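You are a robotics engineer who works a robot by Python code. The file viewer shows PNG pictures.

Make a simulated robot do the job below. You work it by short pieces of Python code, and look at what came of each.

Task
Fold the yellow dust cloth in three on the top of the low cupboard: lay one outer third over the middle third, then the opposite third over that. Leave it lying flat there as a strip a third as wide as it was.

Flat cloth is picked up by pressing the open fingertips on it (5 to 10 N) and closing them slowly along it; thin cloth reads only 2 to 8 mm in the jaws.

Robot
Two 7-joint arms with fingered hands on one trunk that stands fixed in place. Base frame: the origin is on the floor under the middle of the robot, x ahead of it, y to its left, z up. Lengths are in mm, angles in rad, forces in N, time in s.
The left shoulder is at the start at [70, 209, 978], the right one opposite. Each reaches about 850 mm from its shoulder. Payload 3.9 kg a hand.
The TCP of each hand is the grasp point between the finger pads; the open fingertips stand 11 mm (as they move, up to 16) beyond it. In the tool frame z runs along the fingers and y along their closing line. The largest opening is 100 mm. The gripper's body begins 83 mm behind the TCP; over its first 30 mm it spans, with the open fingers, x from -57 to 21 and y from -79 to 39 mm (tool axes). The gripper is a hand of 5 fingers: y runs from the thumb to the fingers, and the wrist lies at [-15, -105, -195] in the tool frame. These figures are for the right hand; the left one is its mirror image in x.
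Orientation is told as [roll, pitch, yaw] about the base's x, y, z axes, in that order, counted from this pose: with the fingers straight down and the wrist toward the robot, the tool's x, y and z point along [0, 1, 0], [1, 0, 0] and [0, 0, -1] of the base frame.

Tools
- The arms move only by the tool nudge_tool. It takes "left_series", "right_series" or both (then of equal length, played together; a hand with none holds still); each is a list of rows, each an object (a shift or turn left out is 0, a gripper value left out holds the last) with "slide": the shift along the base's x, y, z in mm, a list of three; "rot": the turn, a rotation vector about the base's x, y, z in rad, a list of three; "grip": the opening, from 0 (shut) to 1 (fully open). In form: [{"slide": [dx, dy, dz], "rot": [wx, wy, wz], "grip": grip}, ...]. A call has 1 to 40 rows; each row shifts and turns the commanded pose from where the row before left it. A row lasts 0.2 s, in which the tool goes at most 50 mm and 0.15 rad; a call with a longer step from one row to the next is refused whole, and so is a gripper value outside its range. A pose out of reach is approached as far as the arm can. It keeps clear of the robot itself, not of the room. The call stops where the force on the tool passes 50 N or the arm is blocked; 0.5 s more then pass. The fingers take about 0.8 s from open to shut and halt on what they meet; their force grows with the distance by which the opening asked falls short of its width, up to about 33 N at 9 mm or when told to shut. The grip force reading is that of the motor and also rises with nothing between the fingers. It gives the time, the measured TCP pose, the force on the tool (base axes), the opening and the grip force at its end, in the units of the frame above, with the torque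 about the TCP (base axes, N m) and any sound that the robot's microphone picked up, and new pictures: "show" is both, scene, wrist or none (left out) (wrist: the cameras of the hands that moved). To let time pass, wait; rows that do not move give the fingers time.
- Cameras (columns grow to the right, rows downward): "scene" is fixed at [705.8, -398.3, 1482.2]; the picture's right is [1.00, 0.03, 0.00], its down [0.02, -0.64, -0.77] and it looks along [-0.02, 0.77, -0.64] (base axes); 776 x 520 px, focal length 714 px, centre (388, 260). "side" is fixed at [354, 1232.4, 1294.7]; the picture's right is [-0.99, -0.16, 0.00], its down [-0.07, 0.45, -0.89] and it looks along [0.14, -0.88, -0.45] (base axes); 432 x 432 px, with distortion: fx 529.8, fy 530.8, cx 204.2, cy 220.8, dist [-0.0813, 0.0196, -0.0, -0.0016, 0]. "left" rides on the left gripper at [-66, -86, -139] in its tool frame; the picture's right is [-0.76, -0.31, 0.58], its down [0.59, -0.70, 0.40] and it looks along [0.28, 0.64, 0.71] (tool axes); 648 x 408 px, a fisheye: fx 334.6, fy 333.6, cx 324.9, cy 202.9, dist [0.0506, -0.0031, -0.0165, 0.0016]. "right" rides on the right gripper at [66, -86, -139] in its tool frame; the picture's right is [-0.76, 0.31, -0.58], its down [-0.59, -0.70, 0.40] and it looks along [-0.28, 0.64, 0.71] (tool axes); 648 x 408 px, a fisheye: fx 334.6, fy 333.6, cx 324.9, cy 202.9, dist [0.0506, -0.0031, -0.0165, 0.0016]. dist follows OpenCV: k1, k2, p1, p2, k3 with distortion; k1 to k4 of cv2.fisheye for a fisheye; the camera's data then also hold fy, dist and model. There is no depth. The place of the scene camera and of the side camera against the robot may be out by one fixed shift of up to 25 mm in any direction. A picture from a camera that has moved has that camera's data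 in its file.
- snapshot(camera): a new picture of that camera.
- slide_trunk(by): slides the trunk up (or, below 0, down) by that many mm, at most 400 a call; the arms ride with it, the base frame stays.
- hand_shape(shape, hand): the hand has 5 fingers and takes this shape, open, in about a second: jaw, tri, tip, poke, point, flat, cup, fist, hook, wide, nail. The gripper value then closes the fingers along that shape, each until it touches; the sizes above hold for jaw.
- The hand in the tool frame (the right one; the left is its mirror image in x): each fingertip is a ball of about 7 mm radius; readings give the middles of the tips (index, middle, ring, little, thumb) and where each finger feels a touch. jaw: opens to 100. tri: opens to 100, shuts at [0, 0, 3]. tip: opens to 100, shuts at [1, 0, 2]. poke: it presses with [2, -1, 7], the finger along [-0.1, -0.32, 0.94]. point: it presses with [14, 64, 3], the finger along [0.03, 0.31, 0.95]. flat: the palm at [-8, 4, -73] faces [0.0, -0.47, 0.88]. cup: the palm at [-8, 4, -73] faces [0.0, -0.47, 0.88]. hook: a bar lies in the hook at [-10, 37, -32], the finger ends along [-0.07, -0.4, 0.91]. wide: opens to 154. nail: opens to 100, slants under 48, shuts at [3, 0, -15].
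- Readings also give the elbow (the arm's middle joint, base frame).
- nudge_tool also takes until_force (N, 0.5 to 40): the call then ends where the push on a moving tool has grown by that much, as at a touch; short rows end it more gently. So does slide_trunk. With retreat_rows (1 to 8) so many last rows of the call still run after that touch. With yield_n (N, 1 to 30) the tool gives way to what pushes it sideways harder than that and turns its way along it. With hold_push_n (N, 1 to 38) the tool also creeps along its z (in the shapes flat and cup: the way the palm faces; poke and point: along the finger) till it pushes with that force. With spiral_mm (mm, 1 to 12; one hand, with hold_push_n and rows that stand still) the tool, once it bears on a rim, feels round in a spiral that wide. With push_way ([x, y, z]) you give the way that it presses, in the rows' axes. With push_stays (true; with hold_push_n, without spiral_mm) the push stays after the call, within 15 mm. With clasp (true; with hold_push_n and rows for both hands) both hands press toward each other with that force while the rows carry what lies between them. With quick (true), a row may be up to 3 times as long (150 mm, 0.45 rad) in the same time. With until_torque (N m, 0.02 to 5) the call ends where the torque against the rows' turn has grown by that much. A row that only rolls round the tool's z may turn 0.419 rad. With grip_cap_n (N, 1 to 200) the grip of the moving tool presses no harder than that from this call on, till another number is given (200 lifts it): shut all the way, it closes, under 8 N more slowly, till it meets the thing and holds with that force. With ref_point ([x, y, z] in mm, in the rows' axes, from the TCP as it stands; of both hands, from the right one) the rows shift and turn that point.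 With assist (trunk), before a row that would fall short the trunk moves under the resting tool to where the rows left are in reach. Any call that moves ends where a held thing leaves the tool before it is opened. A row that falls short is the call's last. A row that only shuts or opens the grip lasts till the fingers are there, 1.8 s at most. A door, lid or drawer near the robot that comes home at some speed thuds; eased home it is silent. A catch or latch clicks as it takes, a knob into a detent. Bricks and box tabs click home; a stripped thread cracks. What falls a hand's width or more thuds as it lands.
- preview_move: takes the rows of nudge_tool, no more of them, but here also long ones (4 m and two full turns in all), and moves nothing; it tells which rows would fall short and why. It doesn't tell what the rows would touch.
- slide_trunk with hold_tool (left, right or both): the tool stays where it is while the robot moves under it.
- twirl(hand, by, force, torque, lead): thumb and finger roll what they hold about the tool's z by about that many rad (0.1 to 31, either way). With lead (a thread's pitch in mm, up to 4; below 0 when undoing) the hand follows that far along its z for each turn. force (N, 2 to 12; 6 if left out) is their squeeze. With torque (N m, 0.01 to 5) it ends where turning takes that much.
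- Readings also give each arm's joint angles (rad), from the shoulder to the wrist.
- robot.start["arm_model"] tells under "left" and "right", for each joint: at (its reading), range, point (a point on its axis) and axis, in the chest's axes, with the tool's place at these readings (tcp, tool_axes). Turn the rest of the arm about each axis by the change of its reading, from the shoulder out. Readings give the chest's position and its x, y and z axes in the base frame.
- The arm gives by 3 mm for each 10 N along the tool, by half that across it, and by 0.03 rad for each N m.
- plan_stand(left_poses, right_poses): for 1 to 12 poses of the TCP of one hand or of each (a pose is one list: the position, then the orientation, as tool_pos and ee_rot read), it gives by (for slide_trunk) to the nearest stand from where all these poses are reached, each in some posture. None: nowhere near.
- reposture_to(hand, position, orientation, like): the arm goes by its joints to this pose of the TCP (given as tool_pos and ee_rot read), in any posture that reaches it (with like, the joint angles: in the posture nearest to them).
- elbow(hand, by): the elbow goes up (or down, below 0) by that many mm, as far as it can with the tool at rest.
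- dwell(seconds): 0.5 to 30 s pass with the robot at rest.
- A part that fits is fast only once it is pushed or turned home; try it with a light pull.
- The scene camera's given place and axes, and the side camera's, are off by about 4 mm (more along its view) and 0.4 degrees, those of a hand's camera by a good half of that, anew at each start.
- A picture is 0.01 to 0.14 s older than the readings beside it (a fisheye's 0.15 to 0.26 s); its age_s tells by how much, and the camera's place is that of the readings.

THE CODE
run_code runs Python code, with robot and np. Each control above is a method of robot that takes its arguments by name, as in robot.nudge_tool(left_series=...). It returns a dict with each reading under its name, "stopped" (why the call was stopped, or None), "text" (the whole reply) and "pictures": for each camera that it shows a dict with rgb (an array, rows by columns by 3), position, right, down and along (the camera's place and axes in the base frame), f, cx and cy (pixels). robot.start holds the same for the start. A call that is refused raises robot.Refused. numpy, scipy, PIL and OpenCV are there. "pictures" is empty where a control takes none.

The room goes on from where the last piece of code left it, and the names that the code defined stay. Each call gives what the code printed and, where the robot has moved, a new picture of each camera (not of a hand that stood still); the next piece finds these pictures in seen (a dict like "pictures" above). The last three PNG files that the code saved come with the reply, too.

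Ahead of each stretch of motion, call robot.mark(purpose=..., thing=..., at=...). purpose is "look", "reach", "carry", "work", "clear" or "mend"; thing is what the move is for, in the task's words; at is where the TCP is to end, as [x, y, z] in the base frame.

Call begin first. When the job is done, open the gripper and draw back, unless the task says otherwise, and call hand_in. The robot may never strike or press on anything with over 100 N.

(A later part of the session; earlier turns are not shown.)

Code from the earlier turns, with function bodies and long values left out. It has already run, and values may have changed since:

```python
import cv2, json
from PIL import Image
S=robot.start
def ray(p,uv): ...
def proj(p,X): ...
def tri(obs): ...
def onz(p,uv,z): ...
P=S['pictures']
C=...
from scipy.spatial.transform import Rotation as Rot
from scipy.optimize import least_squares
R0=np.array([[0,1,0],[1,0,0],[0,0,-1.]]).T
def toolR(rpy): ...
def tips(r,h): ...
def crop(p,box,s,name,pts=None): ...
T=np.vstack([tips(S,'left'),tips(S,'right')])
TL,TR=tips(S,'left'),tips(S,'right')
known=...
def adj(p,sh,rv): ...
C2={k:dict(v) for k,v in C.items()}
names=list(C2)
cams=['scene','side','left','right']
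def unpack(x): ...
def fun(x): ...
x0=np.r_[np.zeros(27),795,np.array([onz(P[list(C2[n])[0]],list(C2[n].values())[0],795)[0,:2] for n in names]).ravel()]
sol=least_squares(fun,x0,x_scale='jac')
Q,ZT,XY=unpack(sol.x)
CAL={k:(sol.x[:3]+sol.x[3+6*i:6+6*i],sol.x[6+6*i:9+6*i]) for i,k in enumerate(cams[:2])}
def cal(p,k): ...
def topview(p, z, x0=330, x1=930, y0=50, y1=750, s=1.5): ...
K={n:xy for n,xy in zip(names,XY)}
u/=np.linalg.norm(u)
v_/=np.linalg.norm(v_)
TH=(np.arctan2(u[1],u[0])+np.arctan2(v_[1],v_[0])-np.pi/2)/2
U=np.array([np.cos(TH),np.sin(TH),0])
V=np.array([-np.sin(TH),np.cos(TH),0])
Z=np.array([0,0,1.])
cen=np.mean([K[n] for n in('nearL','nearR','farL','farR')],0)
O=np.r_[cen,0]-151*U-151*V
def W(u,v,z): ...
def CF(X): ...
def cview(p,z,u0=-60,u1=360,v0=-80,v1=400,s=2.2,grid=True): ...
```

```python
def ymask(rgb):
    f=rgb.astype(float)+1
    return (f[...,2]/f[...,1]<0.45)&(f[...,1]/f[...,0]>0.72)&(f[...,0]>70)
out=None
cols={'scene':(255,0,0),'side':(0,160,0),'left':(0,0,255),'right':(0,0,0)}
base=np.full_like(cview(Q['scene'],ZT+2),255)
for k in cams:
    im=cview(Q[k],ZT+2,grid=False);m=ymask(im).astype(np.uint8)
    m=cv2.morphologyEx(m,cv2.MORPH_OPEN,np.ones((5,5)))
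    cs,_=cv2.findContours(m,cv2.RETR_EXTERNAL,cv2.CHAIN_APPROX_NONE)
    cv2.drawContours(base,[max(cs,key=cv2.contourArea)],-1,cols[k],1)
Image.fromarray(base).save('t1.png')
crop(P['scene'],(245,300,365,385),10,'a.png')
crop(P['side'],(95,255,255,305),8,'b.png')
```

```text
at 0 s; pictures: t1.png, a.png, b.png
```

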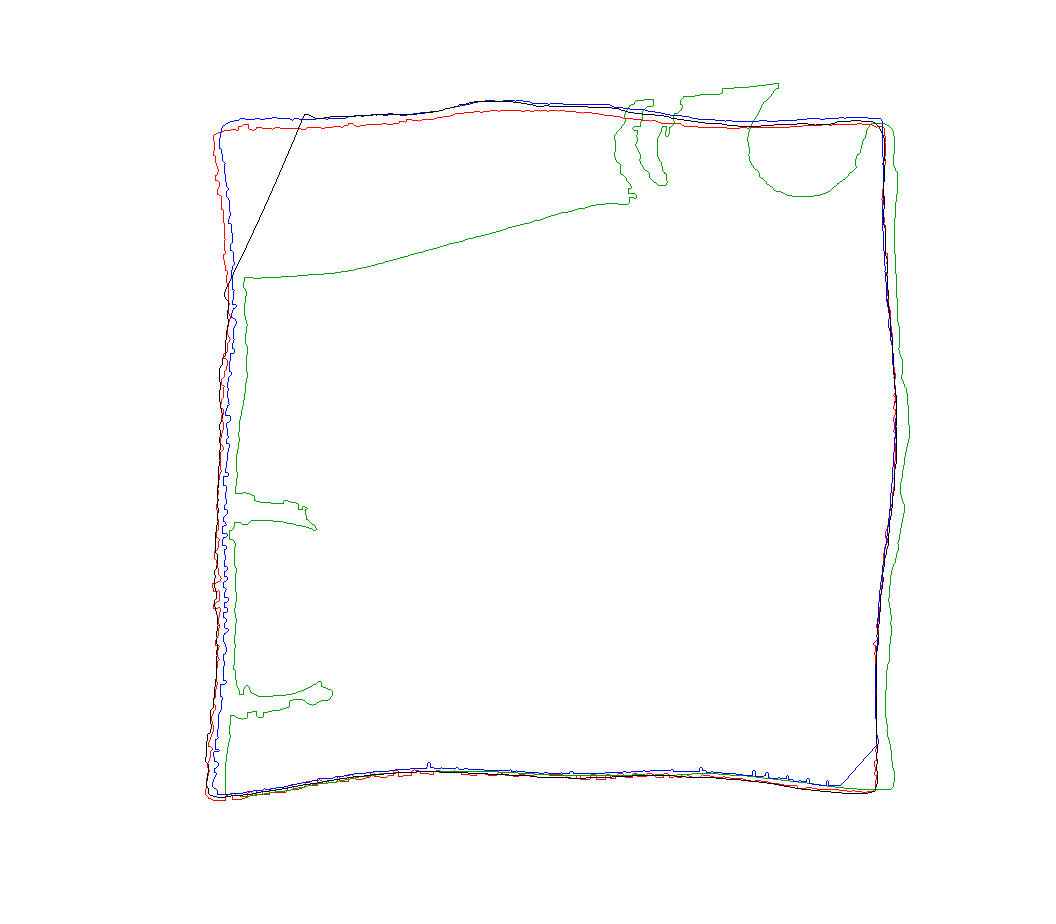

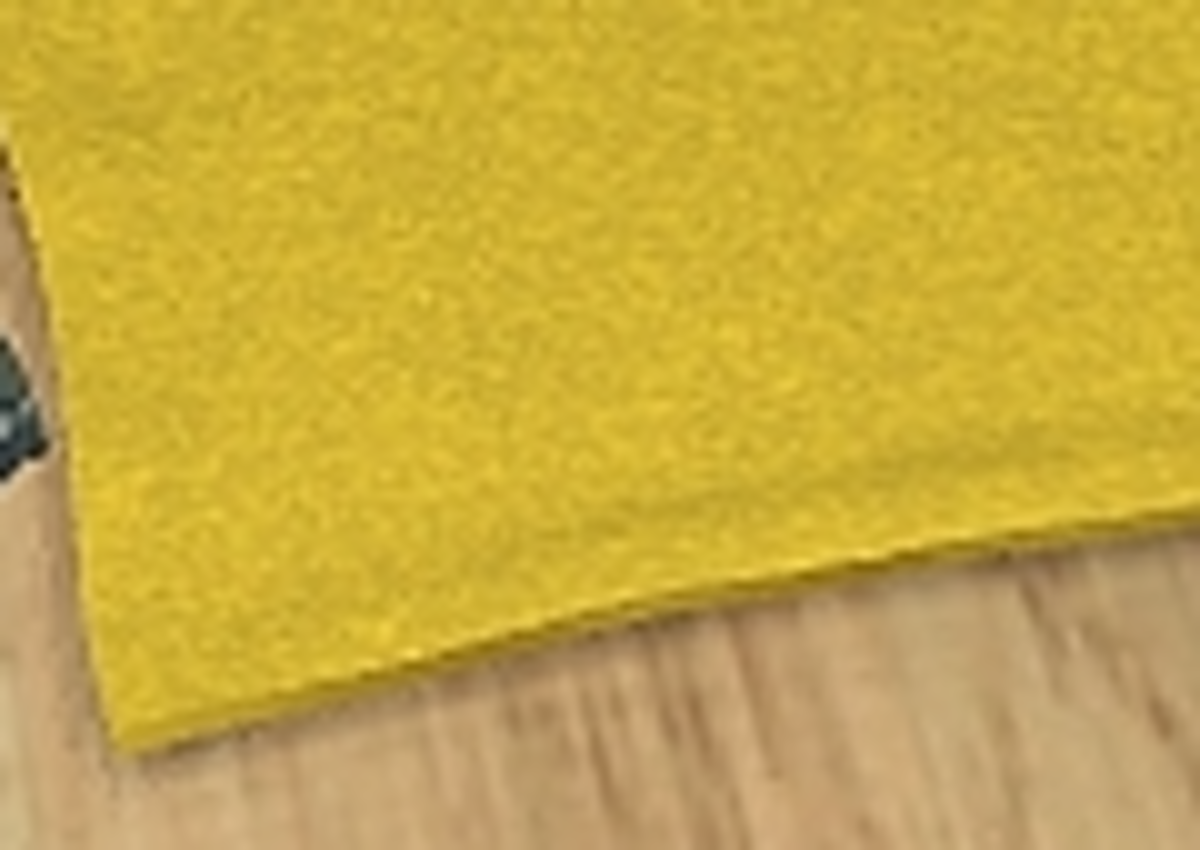

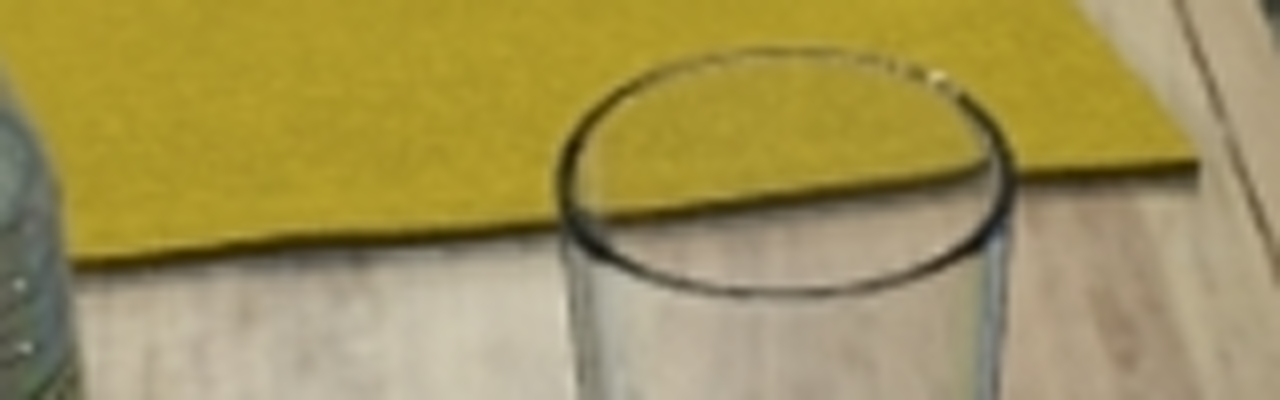

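```python
from scipy.spatial.transform import Slerp
rad=np.radians
def ori(h,yaw,roll,pitch=0):
    # yaw from the cloth's u axis; roll>0 leans the wrist to the index side; pitch>0 raises the fingers against the thumb
    sg=-1 if h=='right' else 1
    R=Rot.from_euler('z',TH+rad(yaw))*Rot.from_euler('y',-rad(pitch))*Rot.from_euler('x',sg*rad(roll))
    return R.as_matrix()@R0
def wrist(h,p,R): return p+R@np.array([-15 if h=='right' else 15,-105,-195])
def camp(h,p,R): return p+R@np.array([66 if h=='right' else -66,-86,-139])
def cur(r,h): return np.array(r[h+'_tool_pos'],float),toolR(r[h+'_ee_rot'])
def rows_from(poses,grips=None):
    out=[]
    for i in range(1,len(poses)):
        (p0,Ra),(p1,Rb)=poses[i-1],poses[i]
        row={'slide':[float(x) for x in p1-p0],'rot':[float(x) for x in Rot.from_matrix(Rb@Ra.T).as_rotvec()]}
        if grips is not None and grips[i-1] is not None: row['grip']=float(grips[i-1])
        out.append(row)
    return out
def pose(h,u,v,z,yaw,roll,pitch=0): return W(u,v,z),ori(h,yaw,roll,pitch)
SH={'left':np.array([70,209,978.]),'right':np.array([70,-209,978.])}
planL=[(284,25,840,-60,25),(284,25,810,-60,25),(284,5,810,-60,25),(280,60,860,-78,32),(278,115,818,-95,40),(278,130,900,-90,40),
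       (275,232,840,-75,35),(275,232,810,-75,35),(275,160,865,-75,35),(275,105,822,-75,35)]
planR=[(17,27,840,60,15),(17,27,810,60,15),(17,5,810,60,15),(20,60,860,78,20),(22,115,818,95,28),(22,130,900,95,35),
       (22,232,840,100,42),(22,232,810,100,42),(22,160,865,90,35),(22,105,822,80,30)]
for h,pl in(('left',planL),('right',planR)):
    for a in pl:
        p,R=pose(h,*a);w=wrist(h,p,R);print(h,a,'wrist',CF(w),'d',round(np.linalg.norm(w-SH[h])),'cam',CF(camp(h,p,R)))
r=robot.preview_move(left_series=rows_from([cur(S,'left')]+[pose('left',*a) for a in planL]),right_series=rows_from([cur(S,'right')]+[pose('right',*a) for a in planR]))
print(r['text'])
```

```text
left (284, 25, 840, -60, 25) wrist [ 171.9   81.5 1023.1] d 605 cam [138.3  40.2 938.1]
left (284, 25, 810, -60, 25) wrist [171.9  81.5 993.1] d 604 cam [138.3  40.2 908.1]
left (284, 5, 810, -60, 25) wrist [171.9  61.5 993.1] d 607 cam [138.3  20.2 908.1]
left (280, 60, 860, -78, 32) wrist [ 169.5  143.9 1033.3] d 597 cam [135.3 117.2 942.9]
left (278, 115, 818, -95, 40) wrist [173.7 229.5 977. ] d 599 cam [146.1 212.9 882.1]
left (278, 130, 900, -90, 40) wrist [ 164.1  235.  1059. ] d 596 cam [138.1 216.  964.1]
left (275, 232, 840, -75, 35) wrist [ 151.7  307.7 1008.3] d 590 cam [123.5 280.4 916. ]
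left (275, 232, 810, -75, 35) wrist [151.7 307.7 978.3] d 589 cam [123.5 280.4 886. ]
left (275, 160, 865, -75, 35) wrist [ 151.7  235.7 1033.3] d 581 cam [123.5 208.4 941. ]
left (275, 105, 822, -75, 35) wrist [151.7 180.7 990.3] d 575 cam [123.5 153.4 898. ]
right (17, 27, 840, 60, 15) wrist [ -66.7  -45.9 1032.2] d 536 cam [-112.4    2.4  957.2]
right (17, 27, 810, 60, 15) wrist [ -66.7  -45.9 1002.2] d 534 cam [-112.4    2.4  927.2]
right (17, 5, 810, 60, 15) wrist [ -66.7  -67.9 1002.2] d 528 cam [-112.4  -19.6  927.2]
right (20, 60, 860, 78, 20) wrist [ -53.3  -31.8 1048.4] d 555 cam [-105.    -1.3  968. ]
right (22, 115, 818, 95, 28) wrist [-46.9   3.6 997.2] d 569 cam [-93.6  18.6 909.7]
right (22, 130, 900, 95, 35) wrist [ -68.    16.7 1068.3] d 562 cam [-103.8   32.7  976. ]
right (22, 232, 840, 100, 42) wrist [-77.3 107.9 995. ] d 591 cam [-103.   122.6  899.1]
right (22, 232, 810, 100, 42) wrist [-77.3 107.9 965. ] d 590 cam [-103.   122.6  869.1]
right (22, 160, 865, 90, 35) wrist [ -77.6   55.  1033.3] d 566 cam [-111.8   74.   941. ]
right (22, 105, 822, 80, 30) wrist [-79.5  16.3 998.4] d 545 cam [-117.7   42.3  909.4]
right hand would fall short: row 1, 2, 3, 4, 5, 6, 7, 8, 9, 10 (row 1: joint 7 at its end (1 is at the shoulder); short by 263.0 mm and 0.785 rad; another posture of the arm reaches the last pose; with assist the robot looks for a place from which the rows are in reach)
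left fingertips at the last pose, as now bent (base frame): [[777.0, 345.0, 818.0], [792.0, 353.0, 824.0], [802.0, 359.0, 837.0], [800.0, 362.0, 863.0], [716.0, 440.0, 819.0]]
right fingertips at the last pose, as now bent (base frame): [[496.0, 353.0, 818.0], [512.0, 358.0, 823.0], [524.0, 360.0, 835.0], [528.0, 357.0, 860.0], [524.0, 243.0, 818.0]]
at 0 s; pictures: scene, side
```

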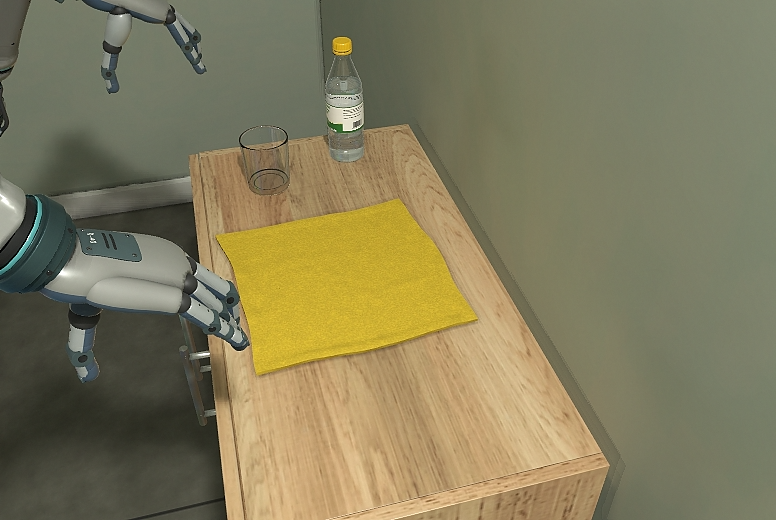

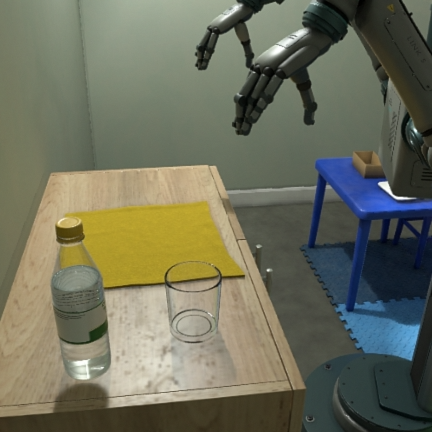

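```python
AM=S['arm_model'];CH=np.array(S['chest position'])
def fk(h,q,full=False):
    m=AM[h];R=np.eye(3);t=np.zeros(3);pts=[]
    for i in range(7):
        a=np.array(m['axis'][i]);a=a/np.linalg.norm(a);p=np.array(m['point'][i])
        pts.append(R@p+t+CH)
        Ri=Rot.from_rotvec(a*(q[i]-m['at'][i])).as_matrix()
        t=t+R@(p-Ri@p);R=R@Ri
    p=R@np.array(m['tcp'])+t+CH;Rt=R@np.array(m['tool_axes']).T
    return (p,Rt,np.array(pts)) if full else (p,Rt)
def ik(h,p,R,q0,w=0.5):
    lim=np.array(AM[h]['range'])
    def f(q):
        a,b=fk(h,q);return np.r_[a-p,300*Rot.from_matrix(b@R.T).as_rotvec(),w*(q-q0)]
    s=least_squares(f,np.clip(q0,lim[:,0]+1e-3,lim[:,1]-1e-3),bounds=(lim[:,0],lim[:,1]),max_nfev=60)
    return s.x,np.linalg.norm(s.fun[:6])
np.set_printoptions(precision=2,suppress=True,linewidth=160)
print(fk('right',S['right_joint angles'])[0])
rng=np.random.default_rng(0);lim=np.array(AM['right']['range'])
p,R=pose('right',*planR[0]);sols=[]
for i in range(50):
    q0=rng.uniform(lim[:,0],lim[:,1]);q0[:4]=np.array([1.9,0.3,1.0,1.1])+rng.normal(0,.3,4)
    q,e=ik('right',p,R,q0)
    if e<1: sols.append(q)
sols.sort(key=lambda q:(np.sign(q[5]),q[4]))
for q in sols: print(q,'elbow',fk('right',q,True)[2][3])
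```

```text
[ 517.57    0.46 1062.4 ]
[ 1.48 -0.01  1.84  1.29 -1.49 -1.32  0.15] elbow [ 357.92 -178.11  959.96]
[ 1.76  0.02  1.5   1.29 -1.24 -1.04  0.09] elbow [ 354.46 -185.09 1029.21]
[ 1.76  0.02  1.5   1.29 -1.24 -1.04  0.09] elbow [ 354.44 -185.08 1029.33]
[ 1.85  0.01  1.39  1.29 -1.14 -0.94  0.05] elbow [ 348.83 -182.02 1052.94]
[ 1.97 -0.02  1.25  1.29 -0.99 -0.82 -0.03] elbow [ 339.04 -174.42 1080.44]
[ 2.01 -0.03  1.2   1.29 -0.93 -0.78 -0.06] elbow [ 335.   -170.9  1089.29]
[ 2.06 -0.06  1.13  1.29 -0.84 -0.73 -0.11] elbow [ 328.68 -165.06 1101.33]
[ 2.08 -0.07  1.11  1.29 -0.81 -0.71 -0.13] elbow [ 326.62 -163.1  1104.87]
[ 2.08 -0.07  1.1   1.29 -0.8  -0.71 -0.14] elbow [ 325.74 -162.26 1106.32]
[ 2.09 -0.07  1.09  1.29 -0.78 -0.7  -0.15] elbow [ 324.63 -161.18 1108.11]
[ 2.16 -0.11  1.    1.29 -0.62 -0.63 -0.25] elbow [ 314.25 -150.8  1122.92]
[ 2.26 -0.18  0.88  1.29 -0.35 -0.56 -0.43] elbow [ 298.27 -133.92 1140.16]
[ 2.32 -0.24  0.8   1.29 -0.13 -0.53 -0.58] elbow [ 285.96 -120.35 1149.87]
[ 2.36 -0.28  0.74  1.29  0.04 -0.52 -0.69] elbow [ 277.22 -110.44 1155.16]
[ 2.39 -0.31  0.7   1.29  0.16 -0.52 -0.77] elbow [ 271.11 -103.41 1158.12]
[ 2.4  -0.32  0.69  1.29  0.2  -0.52 -0.79] elbow [ 269.14 -101.12 1158.95]
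[ 2.46 -0.4   0.59  1.29  0.52 -0.55 -0.99] elbow [ 251.89  -80.65 1163.71]
[ 2.46 -0.4   0.59  1.29  0.52 -0.55 -0.99] elbow [ 251.89  -80.65 1163.71]
[ 1.18 -0.16  2.22  1.29  0.39  1.65  2.28] elbow [ 336.92 -140.37  886.87]
[ 1.32 -0.07  2.04  1.29  0.64  1.5   2.42] elbow [ 350.41 -162.28  919.59]
[1.64 0.02 1.64 1.29 1.16 1.16 2.64] elbow [ 358.21 -184.99 1000.29]
[1.75 0.02 1.51 1.29 1.33 1.04 2.68] elbow [ 354.78 -185.18 1027.44]
[1.75 0.02 1.51 1.29 1.33 1.04 2.68] elbow [ 354.68 -185.14 1028.01]
[1.86 0.01 1.38 1.29 1.52 0.93 2.7 ] elbow [ 348.37 -181.68 1054.51]
[ 1.9  -0.    1.33  1.29  1.59  0.89  2.7 ] elbow [ 345.22 -179.4  1064.38]
[ 1.91 -0.    1.32  1.29  1.61  0.88  2.7 ] elbow [ 344.6  -178.92 1066.15]
[ 1.94 -0.01  1.28  1.29  1.67  0.85  2.69] elbow [ 341.65 -176.61 1074.08]
[ 1.95 -0.01  1.27  1.29  1.68  0.84  2.69] elbow [ 341.17 -176.18 1075.27]
[ 2.06 -0.05  1.14  1.29  1.91  0.73  2.66] elbow [ 329.36 -165.69 1100.11]
[ 2.11 -0.08  1.08  1.29  2.04  0.69  2.62] elbow [ 322.76 -159.32 1111.03]
[ 2.31 -0.23  0.81  1.29  2.7   0.54  2.31] elbow [ 288.04 -122.65 1148.41]
[ 2.31 -0.23  0.81  1.29  2.71  0.54  2.3 ] elbow [ 287.43 -121.98 1148.85]
[ 2.32 -0.23  0.8   1.29  2.73  0.53  2.29] elbow [ 286.45 -120.88 1149.53]
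[ 2.34 -0.25  0.77  1.29  2.82  0.53  2.24] elbow [ 282.2  -116.09 1152.3 ]
[ 2.35 -0.26  0.76  1.29  2.86  0.53  2.21] elbow [ 279.92 -113.51 1153.65]
[ 2.35 -0.26  0.76  1.29  2.86  0.53  2.21] elbow [ 279.92 -113.51 1153.65]
[ 2.35 -0.26  0.76  1.29  2.86  0.53  2.21] elbow [ 279.92 -113.51 1153.65]
[ 2.35 -0.26  0.76  1.29  2.86  0.53  2.21] elbow [ 279.92 -113.51 1153.65]
at 0 s; pictures: none, as the robot has not moved
```

```python
def track(h,q,pl,show=True):
    out=[];pp=fk(h,q)
    for a in pl:
        p,R=pose(h,*a);sl=Slerp([0,1],Rot.from_matrix([pp[1],R]))
        for t in np.linspace(0,1,6)[1:]:
            q,e=ik(h,pp[0]+(p-pp[0])*t,sl(t).as_matrix(),q)
        pp=(p,R);out.append(q)
        if show: print(h,a,q,round(e,1),'elbow',CF(fk(h,q,True)[2][3]).round())
    return out
preR=(5,10,890,55,13)
qR,e=ik('right',*pose('right',*preR),np.array([2.0,0.05,1.25,1.29,-1.0,-0.85,0]));print(qR,e)
q0=np.array(S['right_joint angles'])
for t in np.linspace(0,1,11):
    p,R,pts=fk('right',q0+(qR-q0)*t,True);print(round(t,1),CF(p).round(),'z axis',R[:,2],'wrist',CF(pts[5]).round())
_=track('right',qR,planR)
_=track('left',np.array(S['left_joint angles']),planL)
```

```text
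[ 2.07  0.04  1.28  1.34 -0.92 -0.91  0.09] 0.00019270845033774684
0.0 [ -81. -177. 1062.] z axis [ 0.  0. -1.] wrist [-183. -205. 1257.]
0.1 [ -12. -183. 1084.] z axis [ 0.28  0.06 -0.96] wrist [-168. -193. 1243.]
0.2 [  39. -167. 1116.] z axis [ 0.5   0.16 -0.85] wrist [-153. -180. 1227.]
0.3 [  70. -129. 1144.] z axis [ 0.63  0.31 -0.71] wrist [-139. -167. 1211.]
0.4 [  79.  -76. 1157.] z axis [ 0.64  0.46 -0.61] wrist [-126. -153. 1194.]
0.5 [  70.  -19. 1146.] z axis [ 0.55  0.59 -0.58] wrist [-115. -138. 1176.]
0.6 [  49.   29. 1110.] z axis [ 0.42  0.64 -0.64] wrist [-105. -124. 1158.]
0.7 [  26.   57. 1056.] z axis [ 0.29  0.58 -0.76] wrist [ -96. -108. 1139.]
0.8 [  8.  62. 994.] z axis [ 0.2   0.42 -0.88] wrist [ -89.  -92. 1121.]
0.9 [  0.  44. 935.] z axis [ 0.18  0.19 -0.96] wrist [ -84.  -76. 1102.]
1.0 [  5.  10. 890.] z axis [ 0.22 -0.05 -0.97] wrist [ -79.  -59. 1083.]
right (17, 27, 840, 60, 15) [ 1.96 -0.02  1.26  1.29 -1.   -0.83 -0.02] 0.0 elbow [-310. -277. 1078.]
right (17, 27, 810, 60, 15) [ 1.93 -0.03  1.22  1.31 -1.06 -0.76 -0.01] 0.0 elbow [-306. -276. 1068.]
right (17, 5, 810, 60, 15) [ 1.92  0.04  1.22  1.34 -1.06 -0.76 -0.04] 0.0 elbow [-311. -293. 1067.]
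right (20, 60, 860, 78, 20) [ 1.85 -0.07  1.42  1.17 -0.91 -0.95 -0.42] 0.0 elbow [-299. -265. 1052.]
right (22, 115, 818, 95, 28) [ 1.68 -0.18  1.49  1.07 -0.96 -0.9  -0.81] 0.0 elbow [-286. -236. 1005.]
right (22, 130, 900, 95, 35) [ 1.82 -0.17  1.54  1.12 -1.   -0.89 -0.74] 0.0 elbow [-293. -235. 1046.]
right (22, 232, 840, 100, 42) [ 1.61 -0.4   1.57  0.98 -1.33 -0.73 -0.8 ] 9.4 elbow [-287. -171.  989.]
right (22, 232, 810, 100, 42) [ 1.53 -0.4   1.57  0.98 -1.42 -0.71 -0.81] 9.4 elbow [-287. -171.  967.]
right (22, 160, 865, 90, 35) [ 1.7  -0.26  1.59  1.1  -1.3  -0.89 -0.52] 0.0 elbow [-286. -211. 1014.]
right (22, 105, 822, 80, 30) [ 1.71 -0.13  1.48  1.24 -1.39 -0.84 -0.27] 0.0 elbow [-288. -249. 1013.]
left (284, 25, 840, -60, 25) [ 1.67  0.6   1.51  0.74 -1.21 -1.02 -0.43] 0.0 elbow [-137.  218. 1001.]
left (284, 25, 810, -60, 25) [ 1.63  0.61  1.5   0.76 -1.23 -0.95 -0.44] 0.0 elbow [-137.  220.  989.]
left (284, 5, 810, -60, 25) [ 1.63  0.56  1.49  0.71 -1.24 -0.95 -0.43] 0.0 elbow [-135.  204.  990.]
left (280, 60, 860, -78, 32) [ 1.63  0.75  1.66  0.83 -1.05 -1.07 -0.91] 0.0 elbow [-146.  260.  993.]
left (278, 115, 818, -95, 40) [ 1.44  0.87  1.85  0.8  -0.81 -1.13 -1.51] 0.0 elbow [-158.  293.  959.]
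left (278, 130, 900, -90, 40) [ 1.6   0.9   1.82  0.84 -0.88 -1.21 -1.29] 0.0 elbow [-161.  301.  992.]
left (275, 232, 840, -75, 35) [ 1.53  1.06  1.76  0.89 -0.95 -1.08 -1.17] 0.0 elbow [-183.  341.  976.]
left (275, 232, 810, -75, 35) [ 1.47  1.07  1.76  0.9  -0.94 -1.02 -1.22] 0.0 elbow [-185.  343.  966.]
left (275, 160, 865, -75, 35) [ 1.6   0.99  1.71  0.98 -1.07 -1.06 -0.97] 0.0 elbow [-172.  323.  987.]
left (275, 105, 822, -75, 35) [ 1.54  0.92  1.66  1.02 -1.17 -0.91 -0.9 ] 0.0 elbow [-163.  305.  975.]
at 0 s; pictures: none, as the robot has not moved
```

```python
def rpy(R): return [float(x) for x in Rot.from_matrix(R@R0.T).as_euler('xyz')]
def show(r):
    print('t',r['time_s'],'stopped',r['stopped'])
    for h in('left','right'):
        p,R=cur(r,h);print(h,'tcp',CF(p),'F',r[h+'_wrist_force'],'open',r[h+'_opening'],'gf',r[h+'_grasp_force'],'q',r[h+'_joint angles'])
        print('   tips',CF(tips(r,h)).round(1).tolist())
    print({k:v for k,v in r.items() if 'touch' in k or 'sound' in k or 'chest pos' in k})
from scipy.interpolate import CubicSpline
def path(start,wps,n,ease=True):
    # smooth path through waypoints (pos,R), n rows
    Ps=np.array([start[0]]+[w[0] for w in wps]);Rs=Rot.from_matrix([start[1]]+[w[1] for w in wps])
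    d=np.linalg.norm(np.diff(Ps,axis=0),axis=1)+100*(Rs[1:]*Rs[:-1].inv()).magnitude()+1e-6
    s=np.r_[0,np.cumsum(d)];s/=s[-1]
    t=np.linspace(0,1,n+1)
    if ease: t=0.4*t+0.6*(0.5-0.5*np.cos(np.pi*t))
    t=np.clip(t,0,1)
    cs=CubicSpline(s,Ps,bc_type='natural');sl=Slerp(s,Rs)
    return [(cs(x),sl(x).as_matrix()) for x in t]
def mx(rows): return max(np.linalg.norm(r['slide']) for r in rows),max(np.linalg.norm(r['rot']) for r in rows)
robot.mark(purpose='reach',thing='yellow dust cloth, near right corner',at=[float(x) for x in W(17,27,810)])
p,R=pose('right',*preR)
r=robot.reposture_to(hand='right',position=[float(x) for x in p],orientation=rpy(R),like=[float(x) for x in qR])
print(r['text'])
robot.mark(purpose='reach',thing='yellow dust cloth, both corners of its right edge',at=[float(x) for x in W(284,25,810)])
n=15
g=list(np.interp(np.arange(1,n+1),[0,10,n],[1,.4,.4]))
L=rows_from(path(cur(r,'left'),[pose('left',170,135,965,-35,16),pose('left',284,25,835,-60,25)],n),g)
Rr=rows_from(path(cur(r,'right'),[pose('right',17,27,835,60,15)],n),g)
print(mx(L),mx(Rr))
pv=robot.preview_move(left_series=L,right_series=Rr);print(pv['text'])
if 'short' not in pv['text'].replace('no row would fall short',''):
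    r=robot.nudge_tool(left_series=L,right_series=Rr);show(r)
```

```text
time_s: 4.2
left_tool_pos: [386.0, 470.8, 1072.6]
left_ee_rot: [0.001, -0.002, 0.496]
left_wrist_force: [-0.6, 0.7, 0.5]
left_moment: [-0.05, 0.02, 0.0]
left_opening: 99.8
left_grasp_force: 0.1
left_shape: jaw
left_fingertips: [[-6.9, 54.7, 0.2], [10.0, 57.3, 4.2], [27.6, 57.0, 0.3], [43.2, 53.9, -20.3], [-0.4, -58.2, 3.2]]
left_joint angles: [2.55, 1.573, 1.52, 1.847, -0.726, -2.585, 1.642]
left_elbow: [86.1, 495.8, 1000.0]
right_tool_pos: [529.2, 207.5, 890.2]
right_ee_rot: [-0.223, 0.002, 1.325]
right_wrist_force: [-0.6, 0.7, 0.2]
right_moment: [0.05, 0.02, 0.03]
right_opening: 100.1
right_grasp_force: 0.0
right_shape: jaw
right_fingertips: [[6.1, 54.9, 0.0], [-10.5, 57.6, 4.0], [-27.6, 56.7, 0.0], [-43.1, 54.0, -21.8], [0.3, -58.3, 3.1]]
right_joint angles: [2.061, 0.042, 1.286, 1.335, -0.923, -0.923, 0.096]
right_elbow: [328.7, -192.0, 1105.8]
trunk travel left (down, up): [-620.0, 220.0]
chest position: [0.4, 0.5, 977.4]
chest axes: [[1.0, 0.0, 0.0], [0.0, 1.0, -0.0001], [0.0, 0.0001, 1.0]]
(np.float64(43.615854117245696), np.float64(0.11834619716252705)) (np.float64(5.228322203576442), np.float64(0.008768700330980903))
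every row is in reach
left fingertips at the last pose, as now bent (base frame): [[826.0, 282.0, 832.0], [838.0, 294.0, 835.0], [847.0, 304.0, 846.0], [847.0, 310.0, 871.0], [742.0, 358.0, 832.0]]
right fingertips at the last pose, as now bent (base frame): [[540.0, 279.0, 833.0], [558.0, 278.0, 834.0], [573.0, 276.0, 842.0], [581.0, 271.0, 867.0], [529.0, 166.0, 832.0]]
t 7.8 stopped None
left tcp [283.19  24.61 834.3 ] F [-0.1, 0.1, 0.0] open 39.5 gf 0.1 q [1.691, 0.59, 1.443, 0.716, -1.152, -0.993, -0.454]
   tips [[293.0, -0.2, 828.5], [306.6, 7.6, 835.3], [318.7, 12.4, 845.1], [326.5, 16.8, 862.8], [269.4, 50.1, 831.4]]
right tcp [ 18.24  24.27 835.3 ] F [0.1, 0.1, 0.2] open 39.5 gf 0.0 q [1.963, -0.014, 1.243, 1.299, -1.004, -0.808, -0.028]
   tips [[28.1, 50.7, 829.2], [41.8, 42.2, 834.3], [54.9, 34.1, 841.6], [66.8, 30.8, 858.5], [5.2, 0.4, 833.2]]
{'chest position': [-1.3, 0.2, 974.8]}
at 8 s; pictures: scene, right, left, side
```

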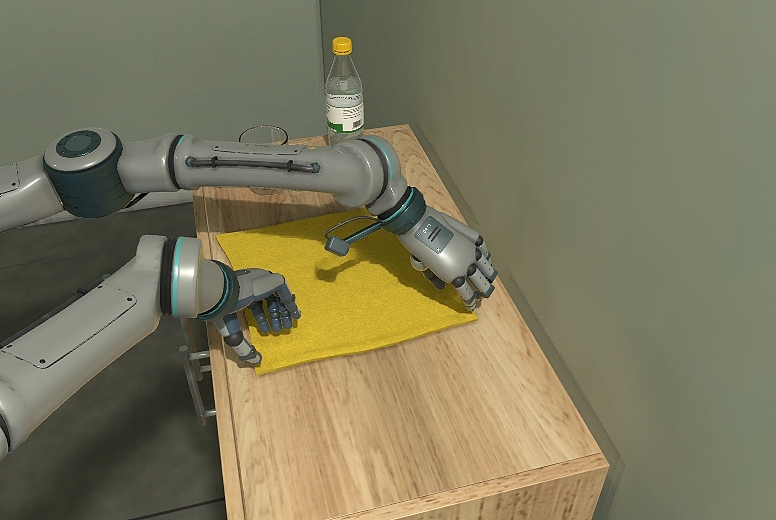

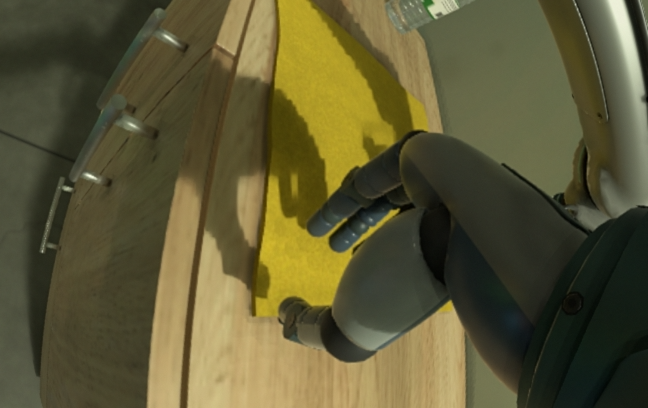

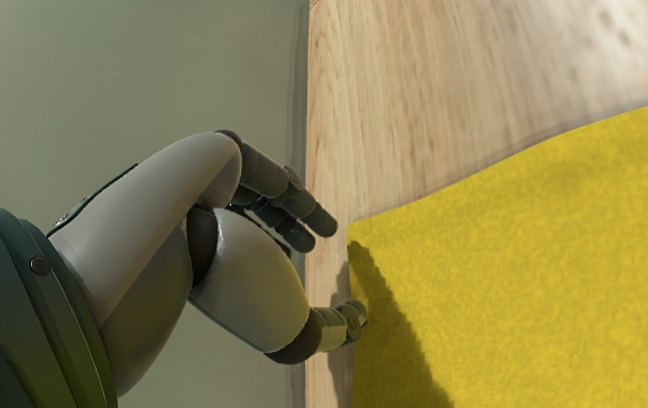

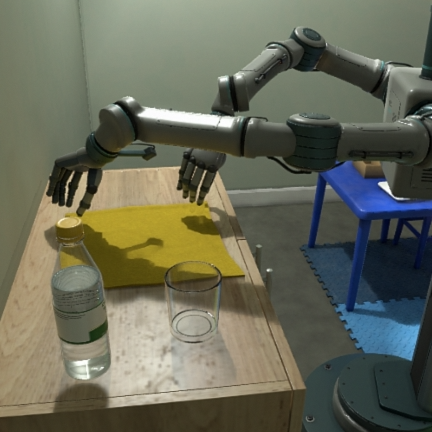

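```python
for h in('left','right'): print(h,r[h+'_fingertips'])
pl,pr=seen['left'],seen['right']
crop(pl,(270,170,430,370),5,'a.png',proj(pl,tips(r,'left')))
crop(pr,(220,190,400,370),5,'b.png',proj(pr,tips(r,'right')))
for z in(800,803,806):
    print(z,'farR',CF(onz(pl,(348,225),z)),CF(onz(Q['scene'],(477.5,319),z)),'nearR',CF(onz(pr,(255,316),z)),CF(onz(Q['scene'],(257,373.5),z)))
print(CF(tri([(pl,(348,225)),(Q['scene'],(477.5,319)),(Q['right'],(258,85.5)),(Q['left'],(527,37))])[0]))
print(CF(tri([(pr,(255,316)),(Q['scene'],(257,373.5)),(Q['right'],(131.5,177)),(Q['side'],(207,201))])[0]))
```

```text
left [[-6.0, 26.4, 3.5], [11.1, 26.4, 3.9], [26.9, 28.3, 0.4], [42.4, 28.4, -12.0], [-0.5, -28.9, 3.1]]
right [[6.2, 27.8, 4.7], [-10.8, 27.3, 4.0], [-27.5, 26.9, 1.0], [-43.5, 30.0, -12.1], [-0.1, -27.2, 2.1]]
800 farR [[311.2  -5.6 800. ]] [[304.78   1.12 800.  ]] nearR [[  3.93  -1.5  800.  ]] [[  1.56   6.08 800.  ]]
803 farR [[307.29  -4.56 803.  ]] [[303.27  -1.57 803.  ]] nearR [[  1.62  -1.49 803.  ]] [[  1.38   3.37 803.  ]]
806 farR [[303.37  -3.52 806.  ]] [[301.76  -4.25 806.  ]] nearR [[ -0.68  -1.48 806.  ]] [[  1.19   0.66 806.  ]]
[302.63  -2.55 804.01]
[  0.21  -0.18 805.77]
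at 8 s; pictures: a.png, b.png
```

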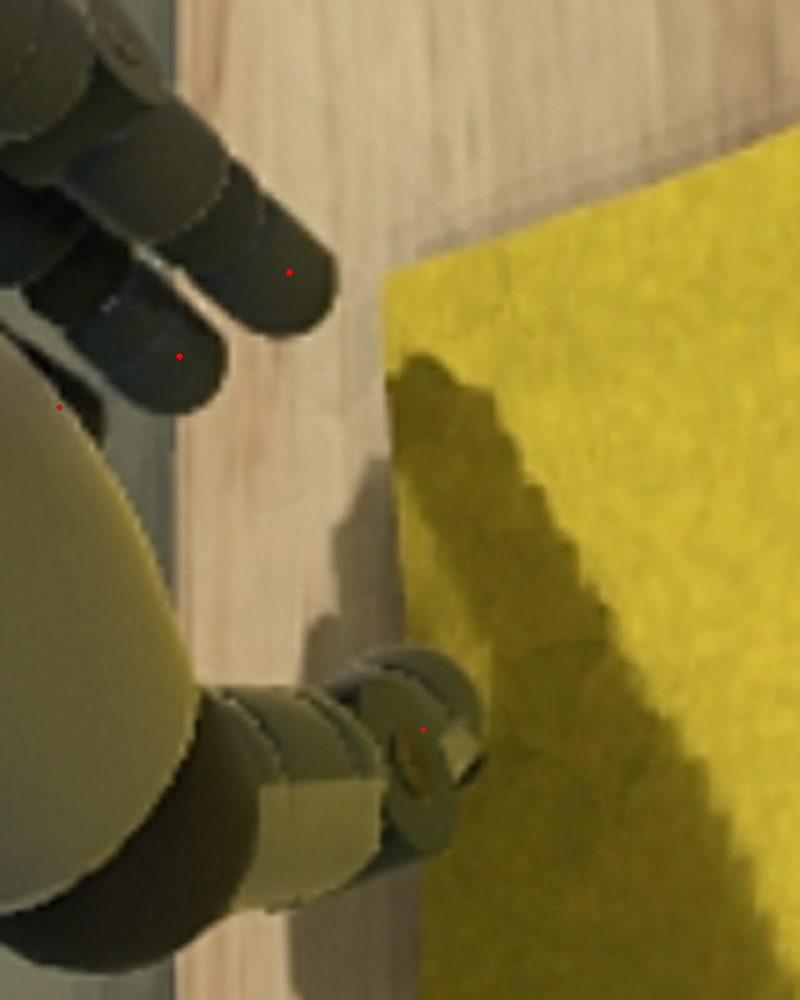

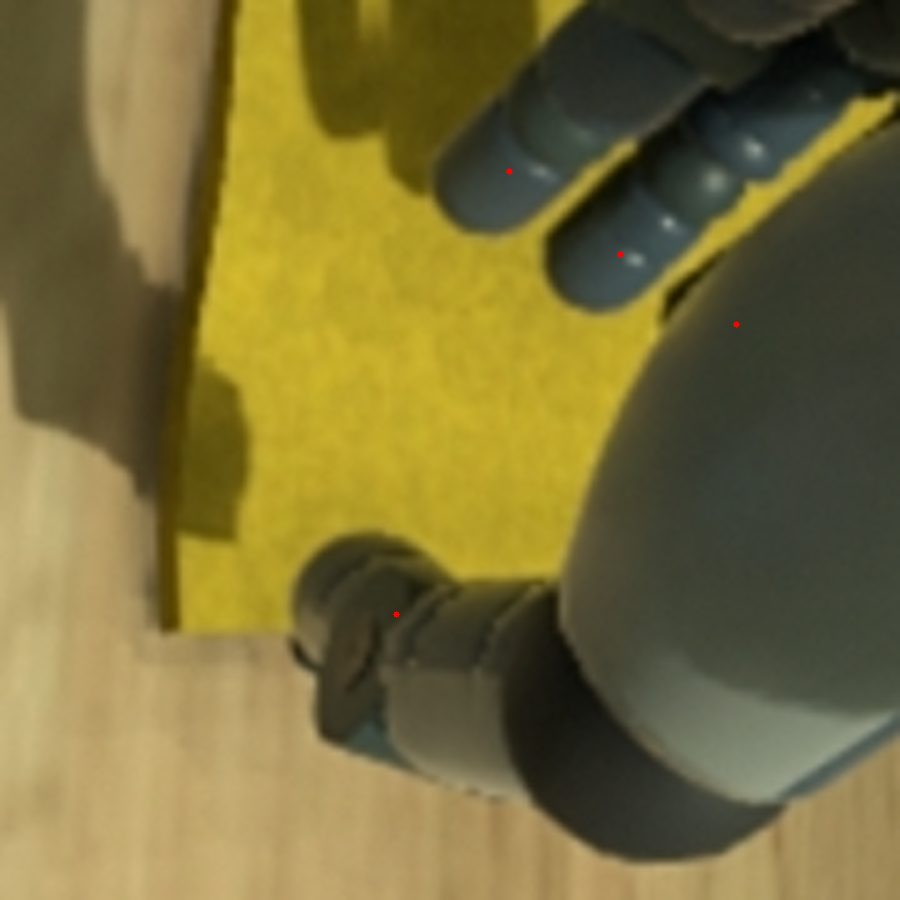

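```python
def place_tip(h,r,idx,uvz,yaw,roll,pitch):
    R=ori(h,yaw,roll,pitch);t=np.array(r[h+'_fingertips'][idx]);return W(*uvz)-R@t,R
tL=place_tip('left',r,0,(293,4,816),-62,24,3)
tR=place_tip('right',r,4,(9,6,816),62,12,3.8)
for h,t in(('left',tL),('right',tR)): print(h,CF(t[0]),CF(t[0]+np.array(r[h+'_fingertips'])@t[1].T).round(1).tolist())
L=rows_from(path(cur(r,'left'),[tL],3));Rr=rows_from(path(cur(r,'right'),[tR],3))
r=robot.nudge_tool(left_series=L,right_series=Rr);show(r)
r=robot.nudge_tool(left_series=[{}]*6,right_series=[{}]*6,hold_push_n=7,push_way=[0,0,-1]);show(r);print(r['text'])
```

```text
left [284.07  29.44 820.25] [[293.0, 4.0, 816.0], [306.8, 11.7, 822.6], [318.9, 16.6, 832.3], [326.6, 21.6, 849.9], [271.3, 55.2, 815.7]]
right [ 21.21  30.1  819.83] [[29.9, 57.3, 815.8], [44.1, 48.9, 820.0], [57.6, 40.8, 826.3], [70.0, 36.5, 842.7], [9.0, 6.0, 816.0]]
t 8.9 stopped None
left tcp [286.09  29.93 820.6 ] F [0.5, 0.2, -0.3] open 39.5 gf 0.1 q [1.649, 0.653, 1.475, 0.771, -1.122, -0.916, -0.545]
   tips [[295.0, 4.5, 816.4], [308.8, 12.2, 823.1], [320.9, 17.1, 832.9], [328.4, 22.1, 850.5], [273.4, 55.6, 816.0]]
right tcp [ 21.04  30.69 820.2 ] F [-0.2, 0.2, -0.3] open 39.5 gf 0.1 q [1.874, 0.009, 1.281, 1.274, -0.977, -0.77, -0.138]
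   tips [[29.7, 57.9, 816.1], [43.9, 49.5, 820.3], [57.4, 41.5, 826.7], [69.8, 37.3, 843.0], [8.9, 6.6, 816.5]]
{'chest position': [-1.1, 0.2, 974.8]}
t 10.6 stopped None
left tcp [284.42  28.64 814.6 ] F [-0.9, -0.1, 6.2] open 40.8 gf 0.1 q [1.639, 0.654, 1.466, 0.775, -1.126, -0.894, -0.548]
   tips [[293.4, 3.2, 810.5], [307.1, 10.9, 817.1], [319.2, 15.8, 826.9], [326.7, 20.9, 844.6], [273.5, 53.0, 811.1]]
right tcp [ 20.5   29.29 814.8 ] F [0.9, 0.6, 6.3] open 40.5 gf 0.0 q [1.869, 0.003, 1.267, 1.272, -0.984, -0.756, -0.138]
   tips [[29.3, 56.5, 810.7], [43.4, 48.1, 814.9], [56.9, 40.0, 821.3], [69.2, 35.8, 837.7], [9.1, 4.6, 811.4]]
{'chest position': [-1.7, -0.1, 975.7]}
time_s: 10.6
left_tool_pos: [784.7, 323.4, 814.6]
left_ee_rot: [0.424, -0.058, -0.714]
left_wrist_force: [-0.9, -0.1, 6.2]
left_mean force: [-0.31, -0.29, 3.59]
left_moment: [0.07, 0.11, 0.04]
left_opening: 40.8
left_grasp_force: 0.1
left_shape: jaw
left_fingertips: [[-6.0, 26.4, 3.5], [11.1, 26.4, 3.9], [26.9, 28.3, 0.4], [42.4, 28.4, -12.0], [0.8, -26.8, 2.5]]
left_joint angles: [1.639, 0.654, 1.466, 0.775, -1.126, -0.894, -0.548]
left_elbow: [316.4, 361.1, 987.6]
right_tool_pos: [538.2, 229.1, 814.8]
right_ee_rot: [-0.214, -0.063, 1.449]
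right_wrist_force: [0.9, 0.6, 6.3]
right_mean force: [0.02, 0.01, 4.29]
right_moment: [-0.19, 0.01, 0.03]
right_opening: 40.5
right_grasp_force: 0.0
right_shape: jaw
right_fingertips: [[6.2, 27.8, 4.7], [-10.8, 27.3, 4.0], [-27.5, 26.9, 1.0], [-43.5, 30.0, -12.1], [-1.1, -27.3, 2.0]]
right_joint angles: [1.869, 0.003, 1.267, 1.272, -0.984, -0.756, -0.138]
right_elbow: [348.6, -180.9, 1047.5]
left joints allow a turn about the tool's z of: [0.175, -0.349]
right joints allow a turn about the tool's z of: [0.524, -0.698]
trunk travel left (down, up): [-620.0, 220.0]
chest position: [-1.7, -0.1, 975.7]
chest axes: [[1.0, 0.0, 0.0018], [0.0, 1.0, 0.0008], [-0.0018, -0.0008, 1.0]]
at 11 s; pictures: scene, right, left, side
```

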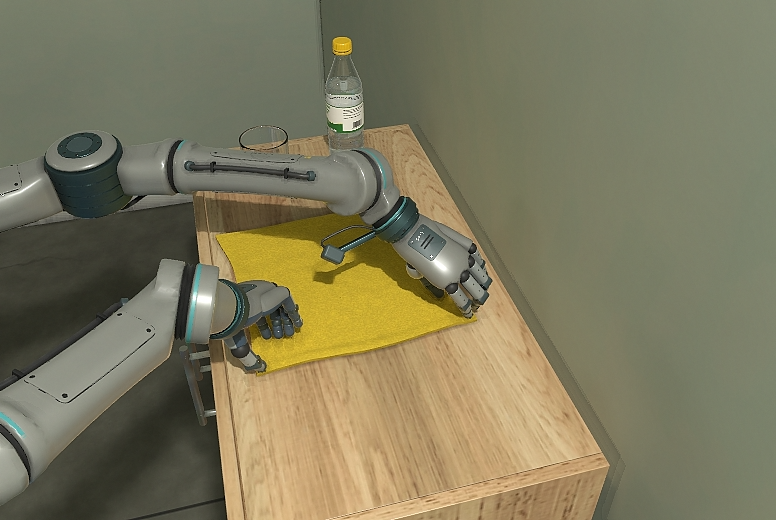

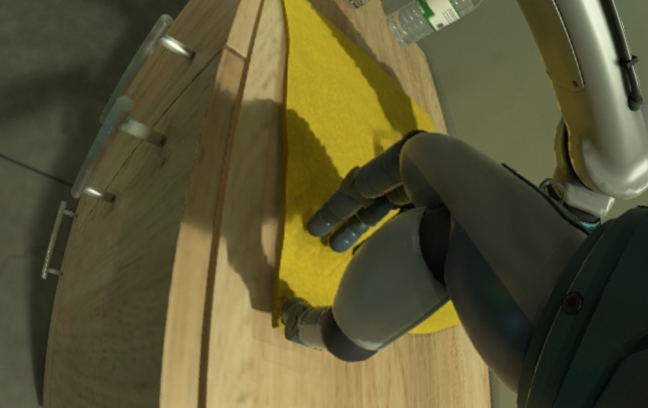

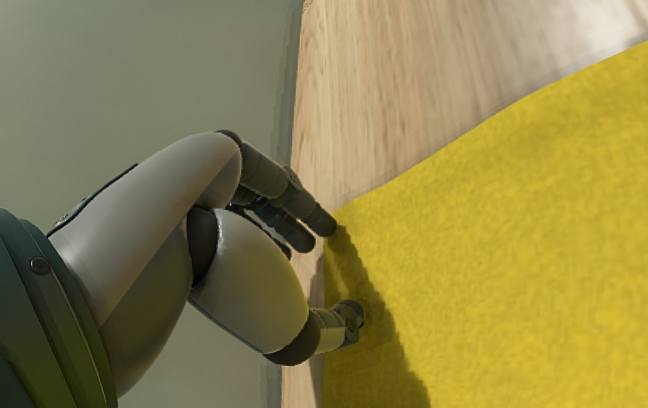

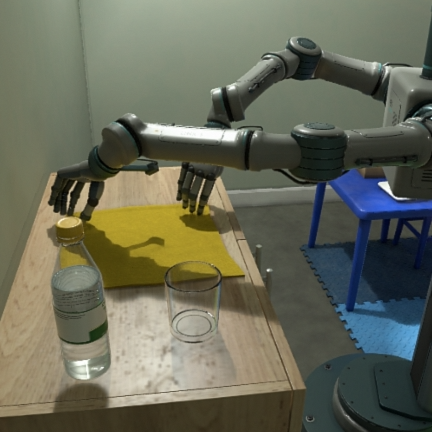

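```python
robot.mark(purpose='work',thing='yellow dust cloth: pinch up both right corners',at=[float(x) for x in W(276,15,815)])
n=10
gs=np.linspace(.4,0,n+1)[1:]
fl=lambda a:[float(x) for x in a]
L=[{'slide':fl((-8*U-14*V)/n),'grip':float(g)} for g in gs]+[{'grip':0}]*2
Rr=[{'slide':fl((8*U-14*V)/n),'grip':float(g)} for g in gs]+[{'grip':0}]*2
r=robot.nudge_tool(left_series=L,right_series=Rr,hold_push_n=7,push_way=[0,0,-1]);show(r);print(r['text'])
```

```text
t 13.2 stopped None
left tcp [276.48  17.23 813.7 ] F [-0.4, 2.1, 6.2] open 6.7 gf 33.0 q [1.656, 0.663, 1.433, 0.838, -1.157, -0.867, -0.485]
   tips [[278.8, 1.7, 808.1], [290.4, 13.8, 815.2], [301.3, 24.6, 824.5], [309.8, 27.9, 842.7], [273.3, 14.6, 815.1]]
right tcp [ 26.76  17.45 812.5 ] F [-2.0, 0.3, 7.2] open 7.4 gf 32.8 q [1.847, 0.026, 1.278, 1.257, -0.97, -0.759, -0.187]
   tips [[29.4, 32.8, 807.9], [41.5, 22.7, 811.3], [52.3, 9.1, 817.3], [64.7, 4.7, 834.1], [23.8, 17.8, 813.9]]
{'chest position': [-2.1, 0.1, 975.6]}
time_s: 13.2
left_tool_pos: [781.4, 309.9, 813.7]
left_ee_rot: [0.427, -0.063, -0.716]
left_wrist_force: [-0.4, 2.1, 6.2]
left_mean force: [-0.61, 2.24, 7.25]
left_moment: [-0.07, -0.07, 0.02]
left_opening: 6.7
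left_grasp_force: 33.0
left_shape: jaw
left_fingertips: [[-7.5, 14.4, 3.8], [10.1, 9.6, 3.6], [27.4, 5.8, 1.0], [43.2, 8.0, -11.7], [-3.1, 0.9, -2.9]]
left_joint angles: [1.656, 0.663, 1.433, 0.838, -1.157, -0.867, -0.485]
left_elbow: [315.0, 366.2, 993.5]
right_tool_pos: [548.3, 220.3, 812.5]
right_ee_rot: [-0.212, -0.071, 1.452]
right_wrist_force: [-2.0, 0.3, 7.2]
right_mean force: [-0.07, 1.31, 7.85]
right_moment: [0.12, 0.07, 0.01]
right_opening: 7.4
right_grasp_force: 32.8
right_shape: jaw
right_fingertips: [[5.9, 14.4, 4.5], [-9.9, 11.4, 4.2], [-26.8, 4.9, 1.2], [-43.0, 8.0, -12.3], [2.4, -1.0, -2.0]]
right_joint angles: [1.847, 0.026, 1.278, 1.257, -0.97, -0.759, -0.187]
right_elbow: [350.8, -187.6, 1044.0]
left joints allow a turn about the tool's z of: [0.175, -0.349]
right joints allow a turn about the tool's z of: [0.524, -0.698]
trunk travel left (down, up): [-620.0, 220.0]
chest position: [-2.1, 0.1, 975.6]
chest axes: [[1.0, 0.0, 0.0023], [0.0, 1.0, 0.0004], [-0.0023, -0.0004, 1.0]]
at 13 s; pictures: scene, right, left, side
```

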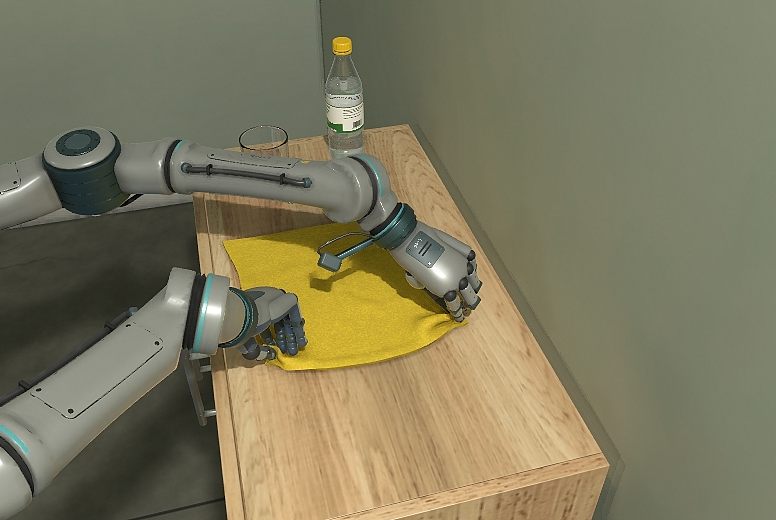

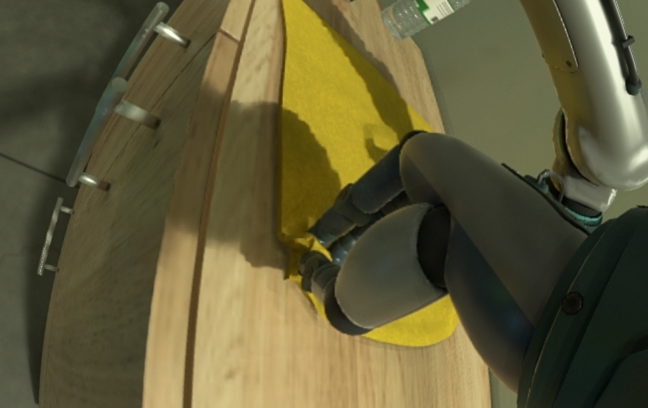

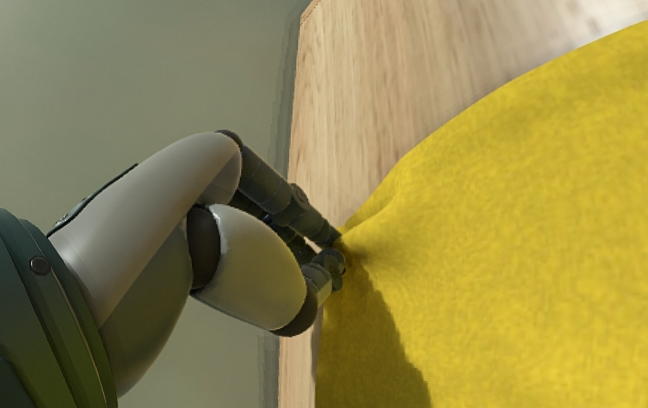

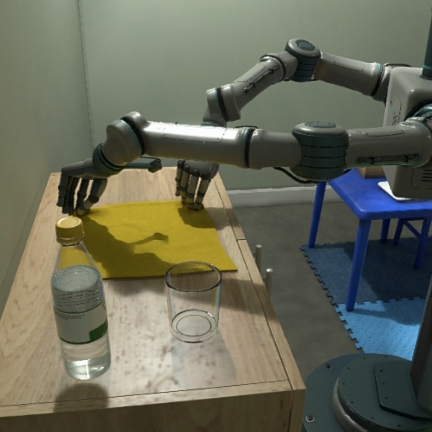

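```python
def sc(): return cal(seen['scene'],'scene')
def sd(): return cal(seen['side'],'side')
crop(seen['scene'],(210,260,510,400),4,'a.png')
a=cv2.resize(seen['right']['rgb'][190:350,250:410],None,fx=4,fy=4,interpolation=cv2.INTER_CUBIC)
b=cv2.resize(seen['left']['rgb'][160:320,280:440],None,fx=4,fy=4,interpolation=cv2.INTER_CUBIC)
Image.fromarray(np.hstack([a,b])).save('b.png')
Image.fromarray(cview(sc(),805)).save('t1.png')
```

```text
at 13 s; pictures: a.png, b.png, t1.png
```

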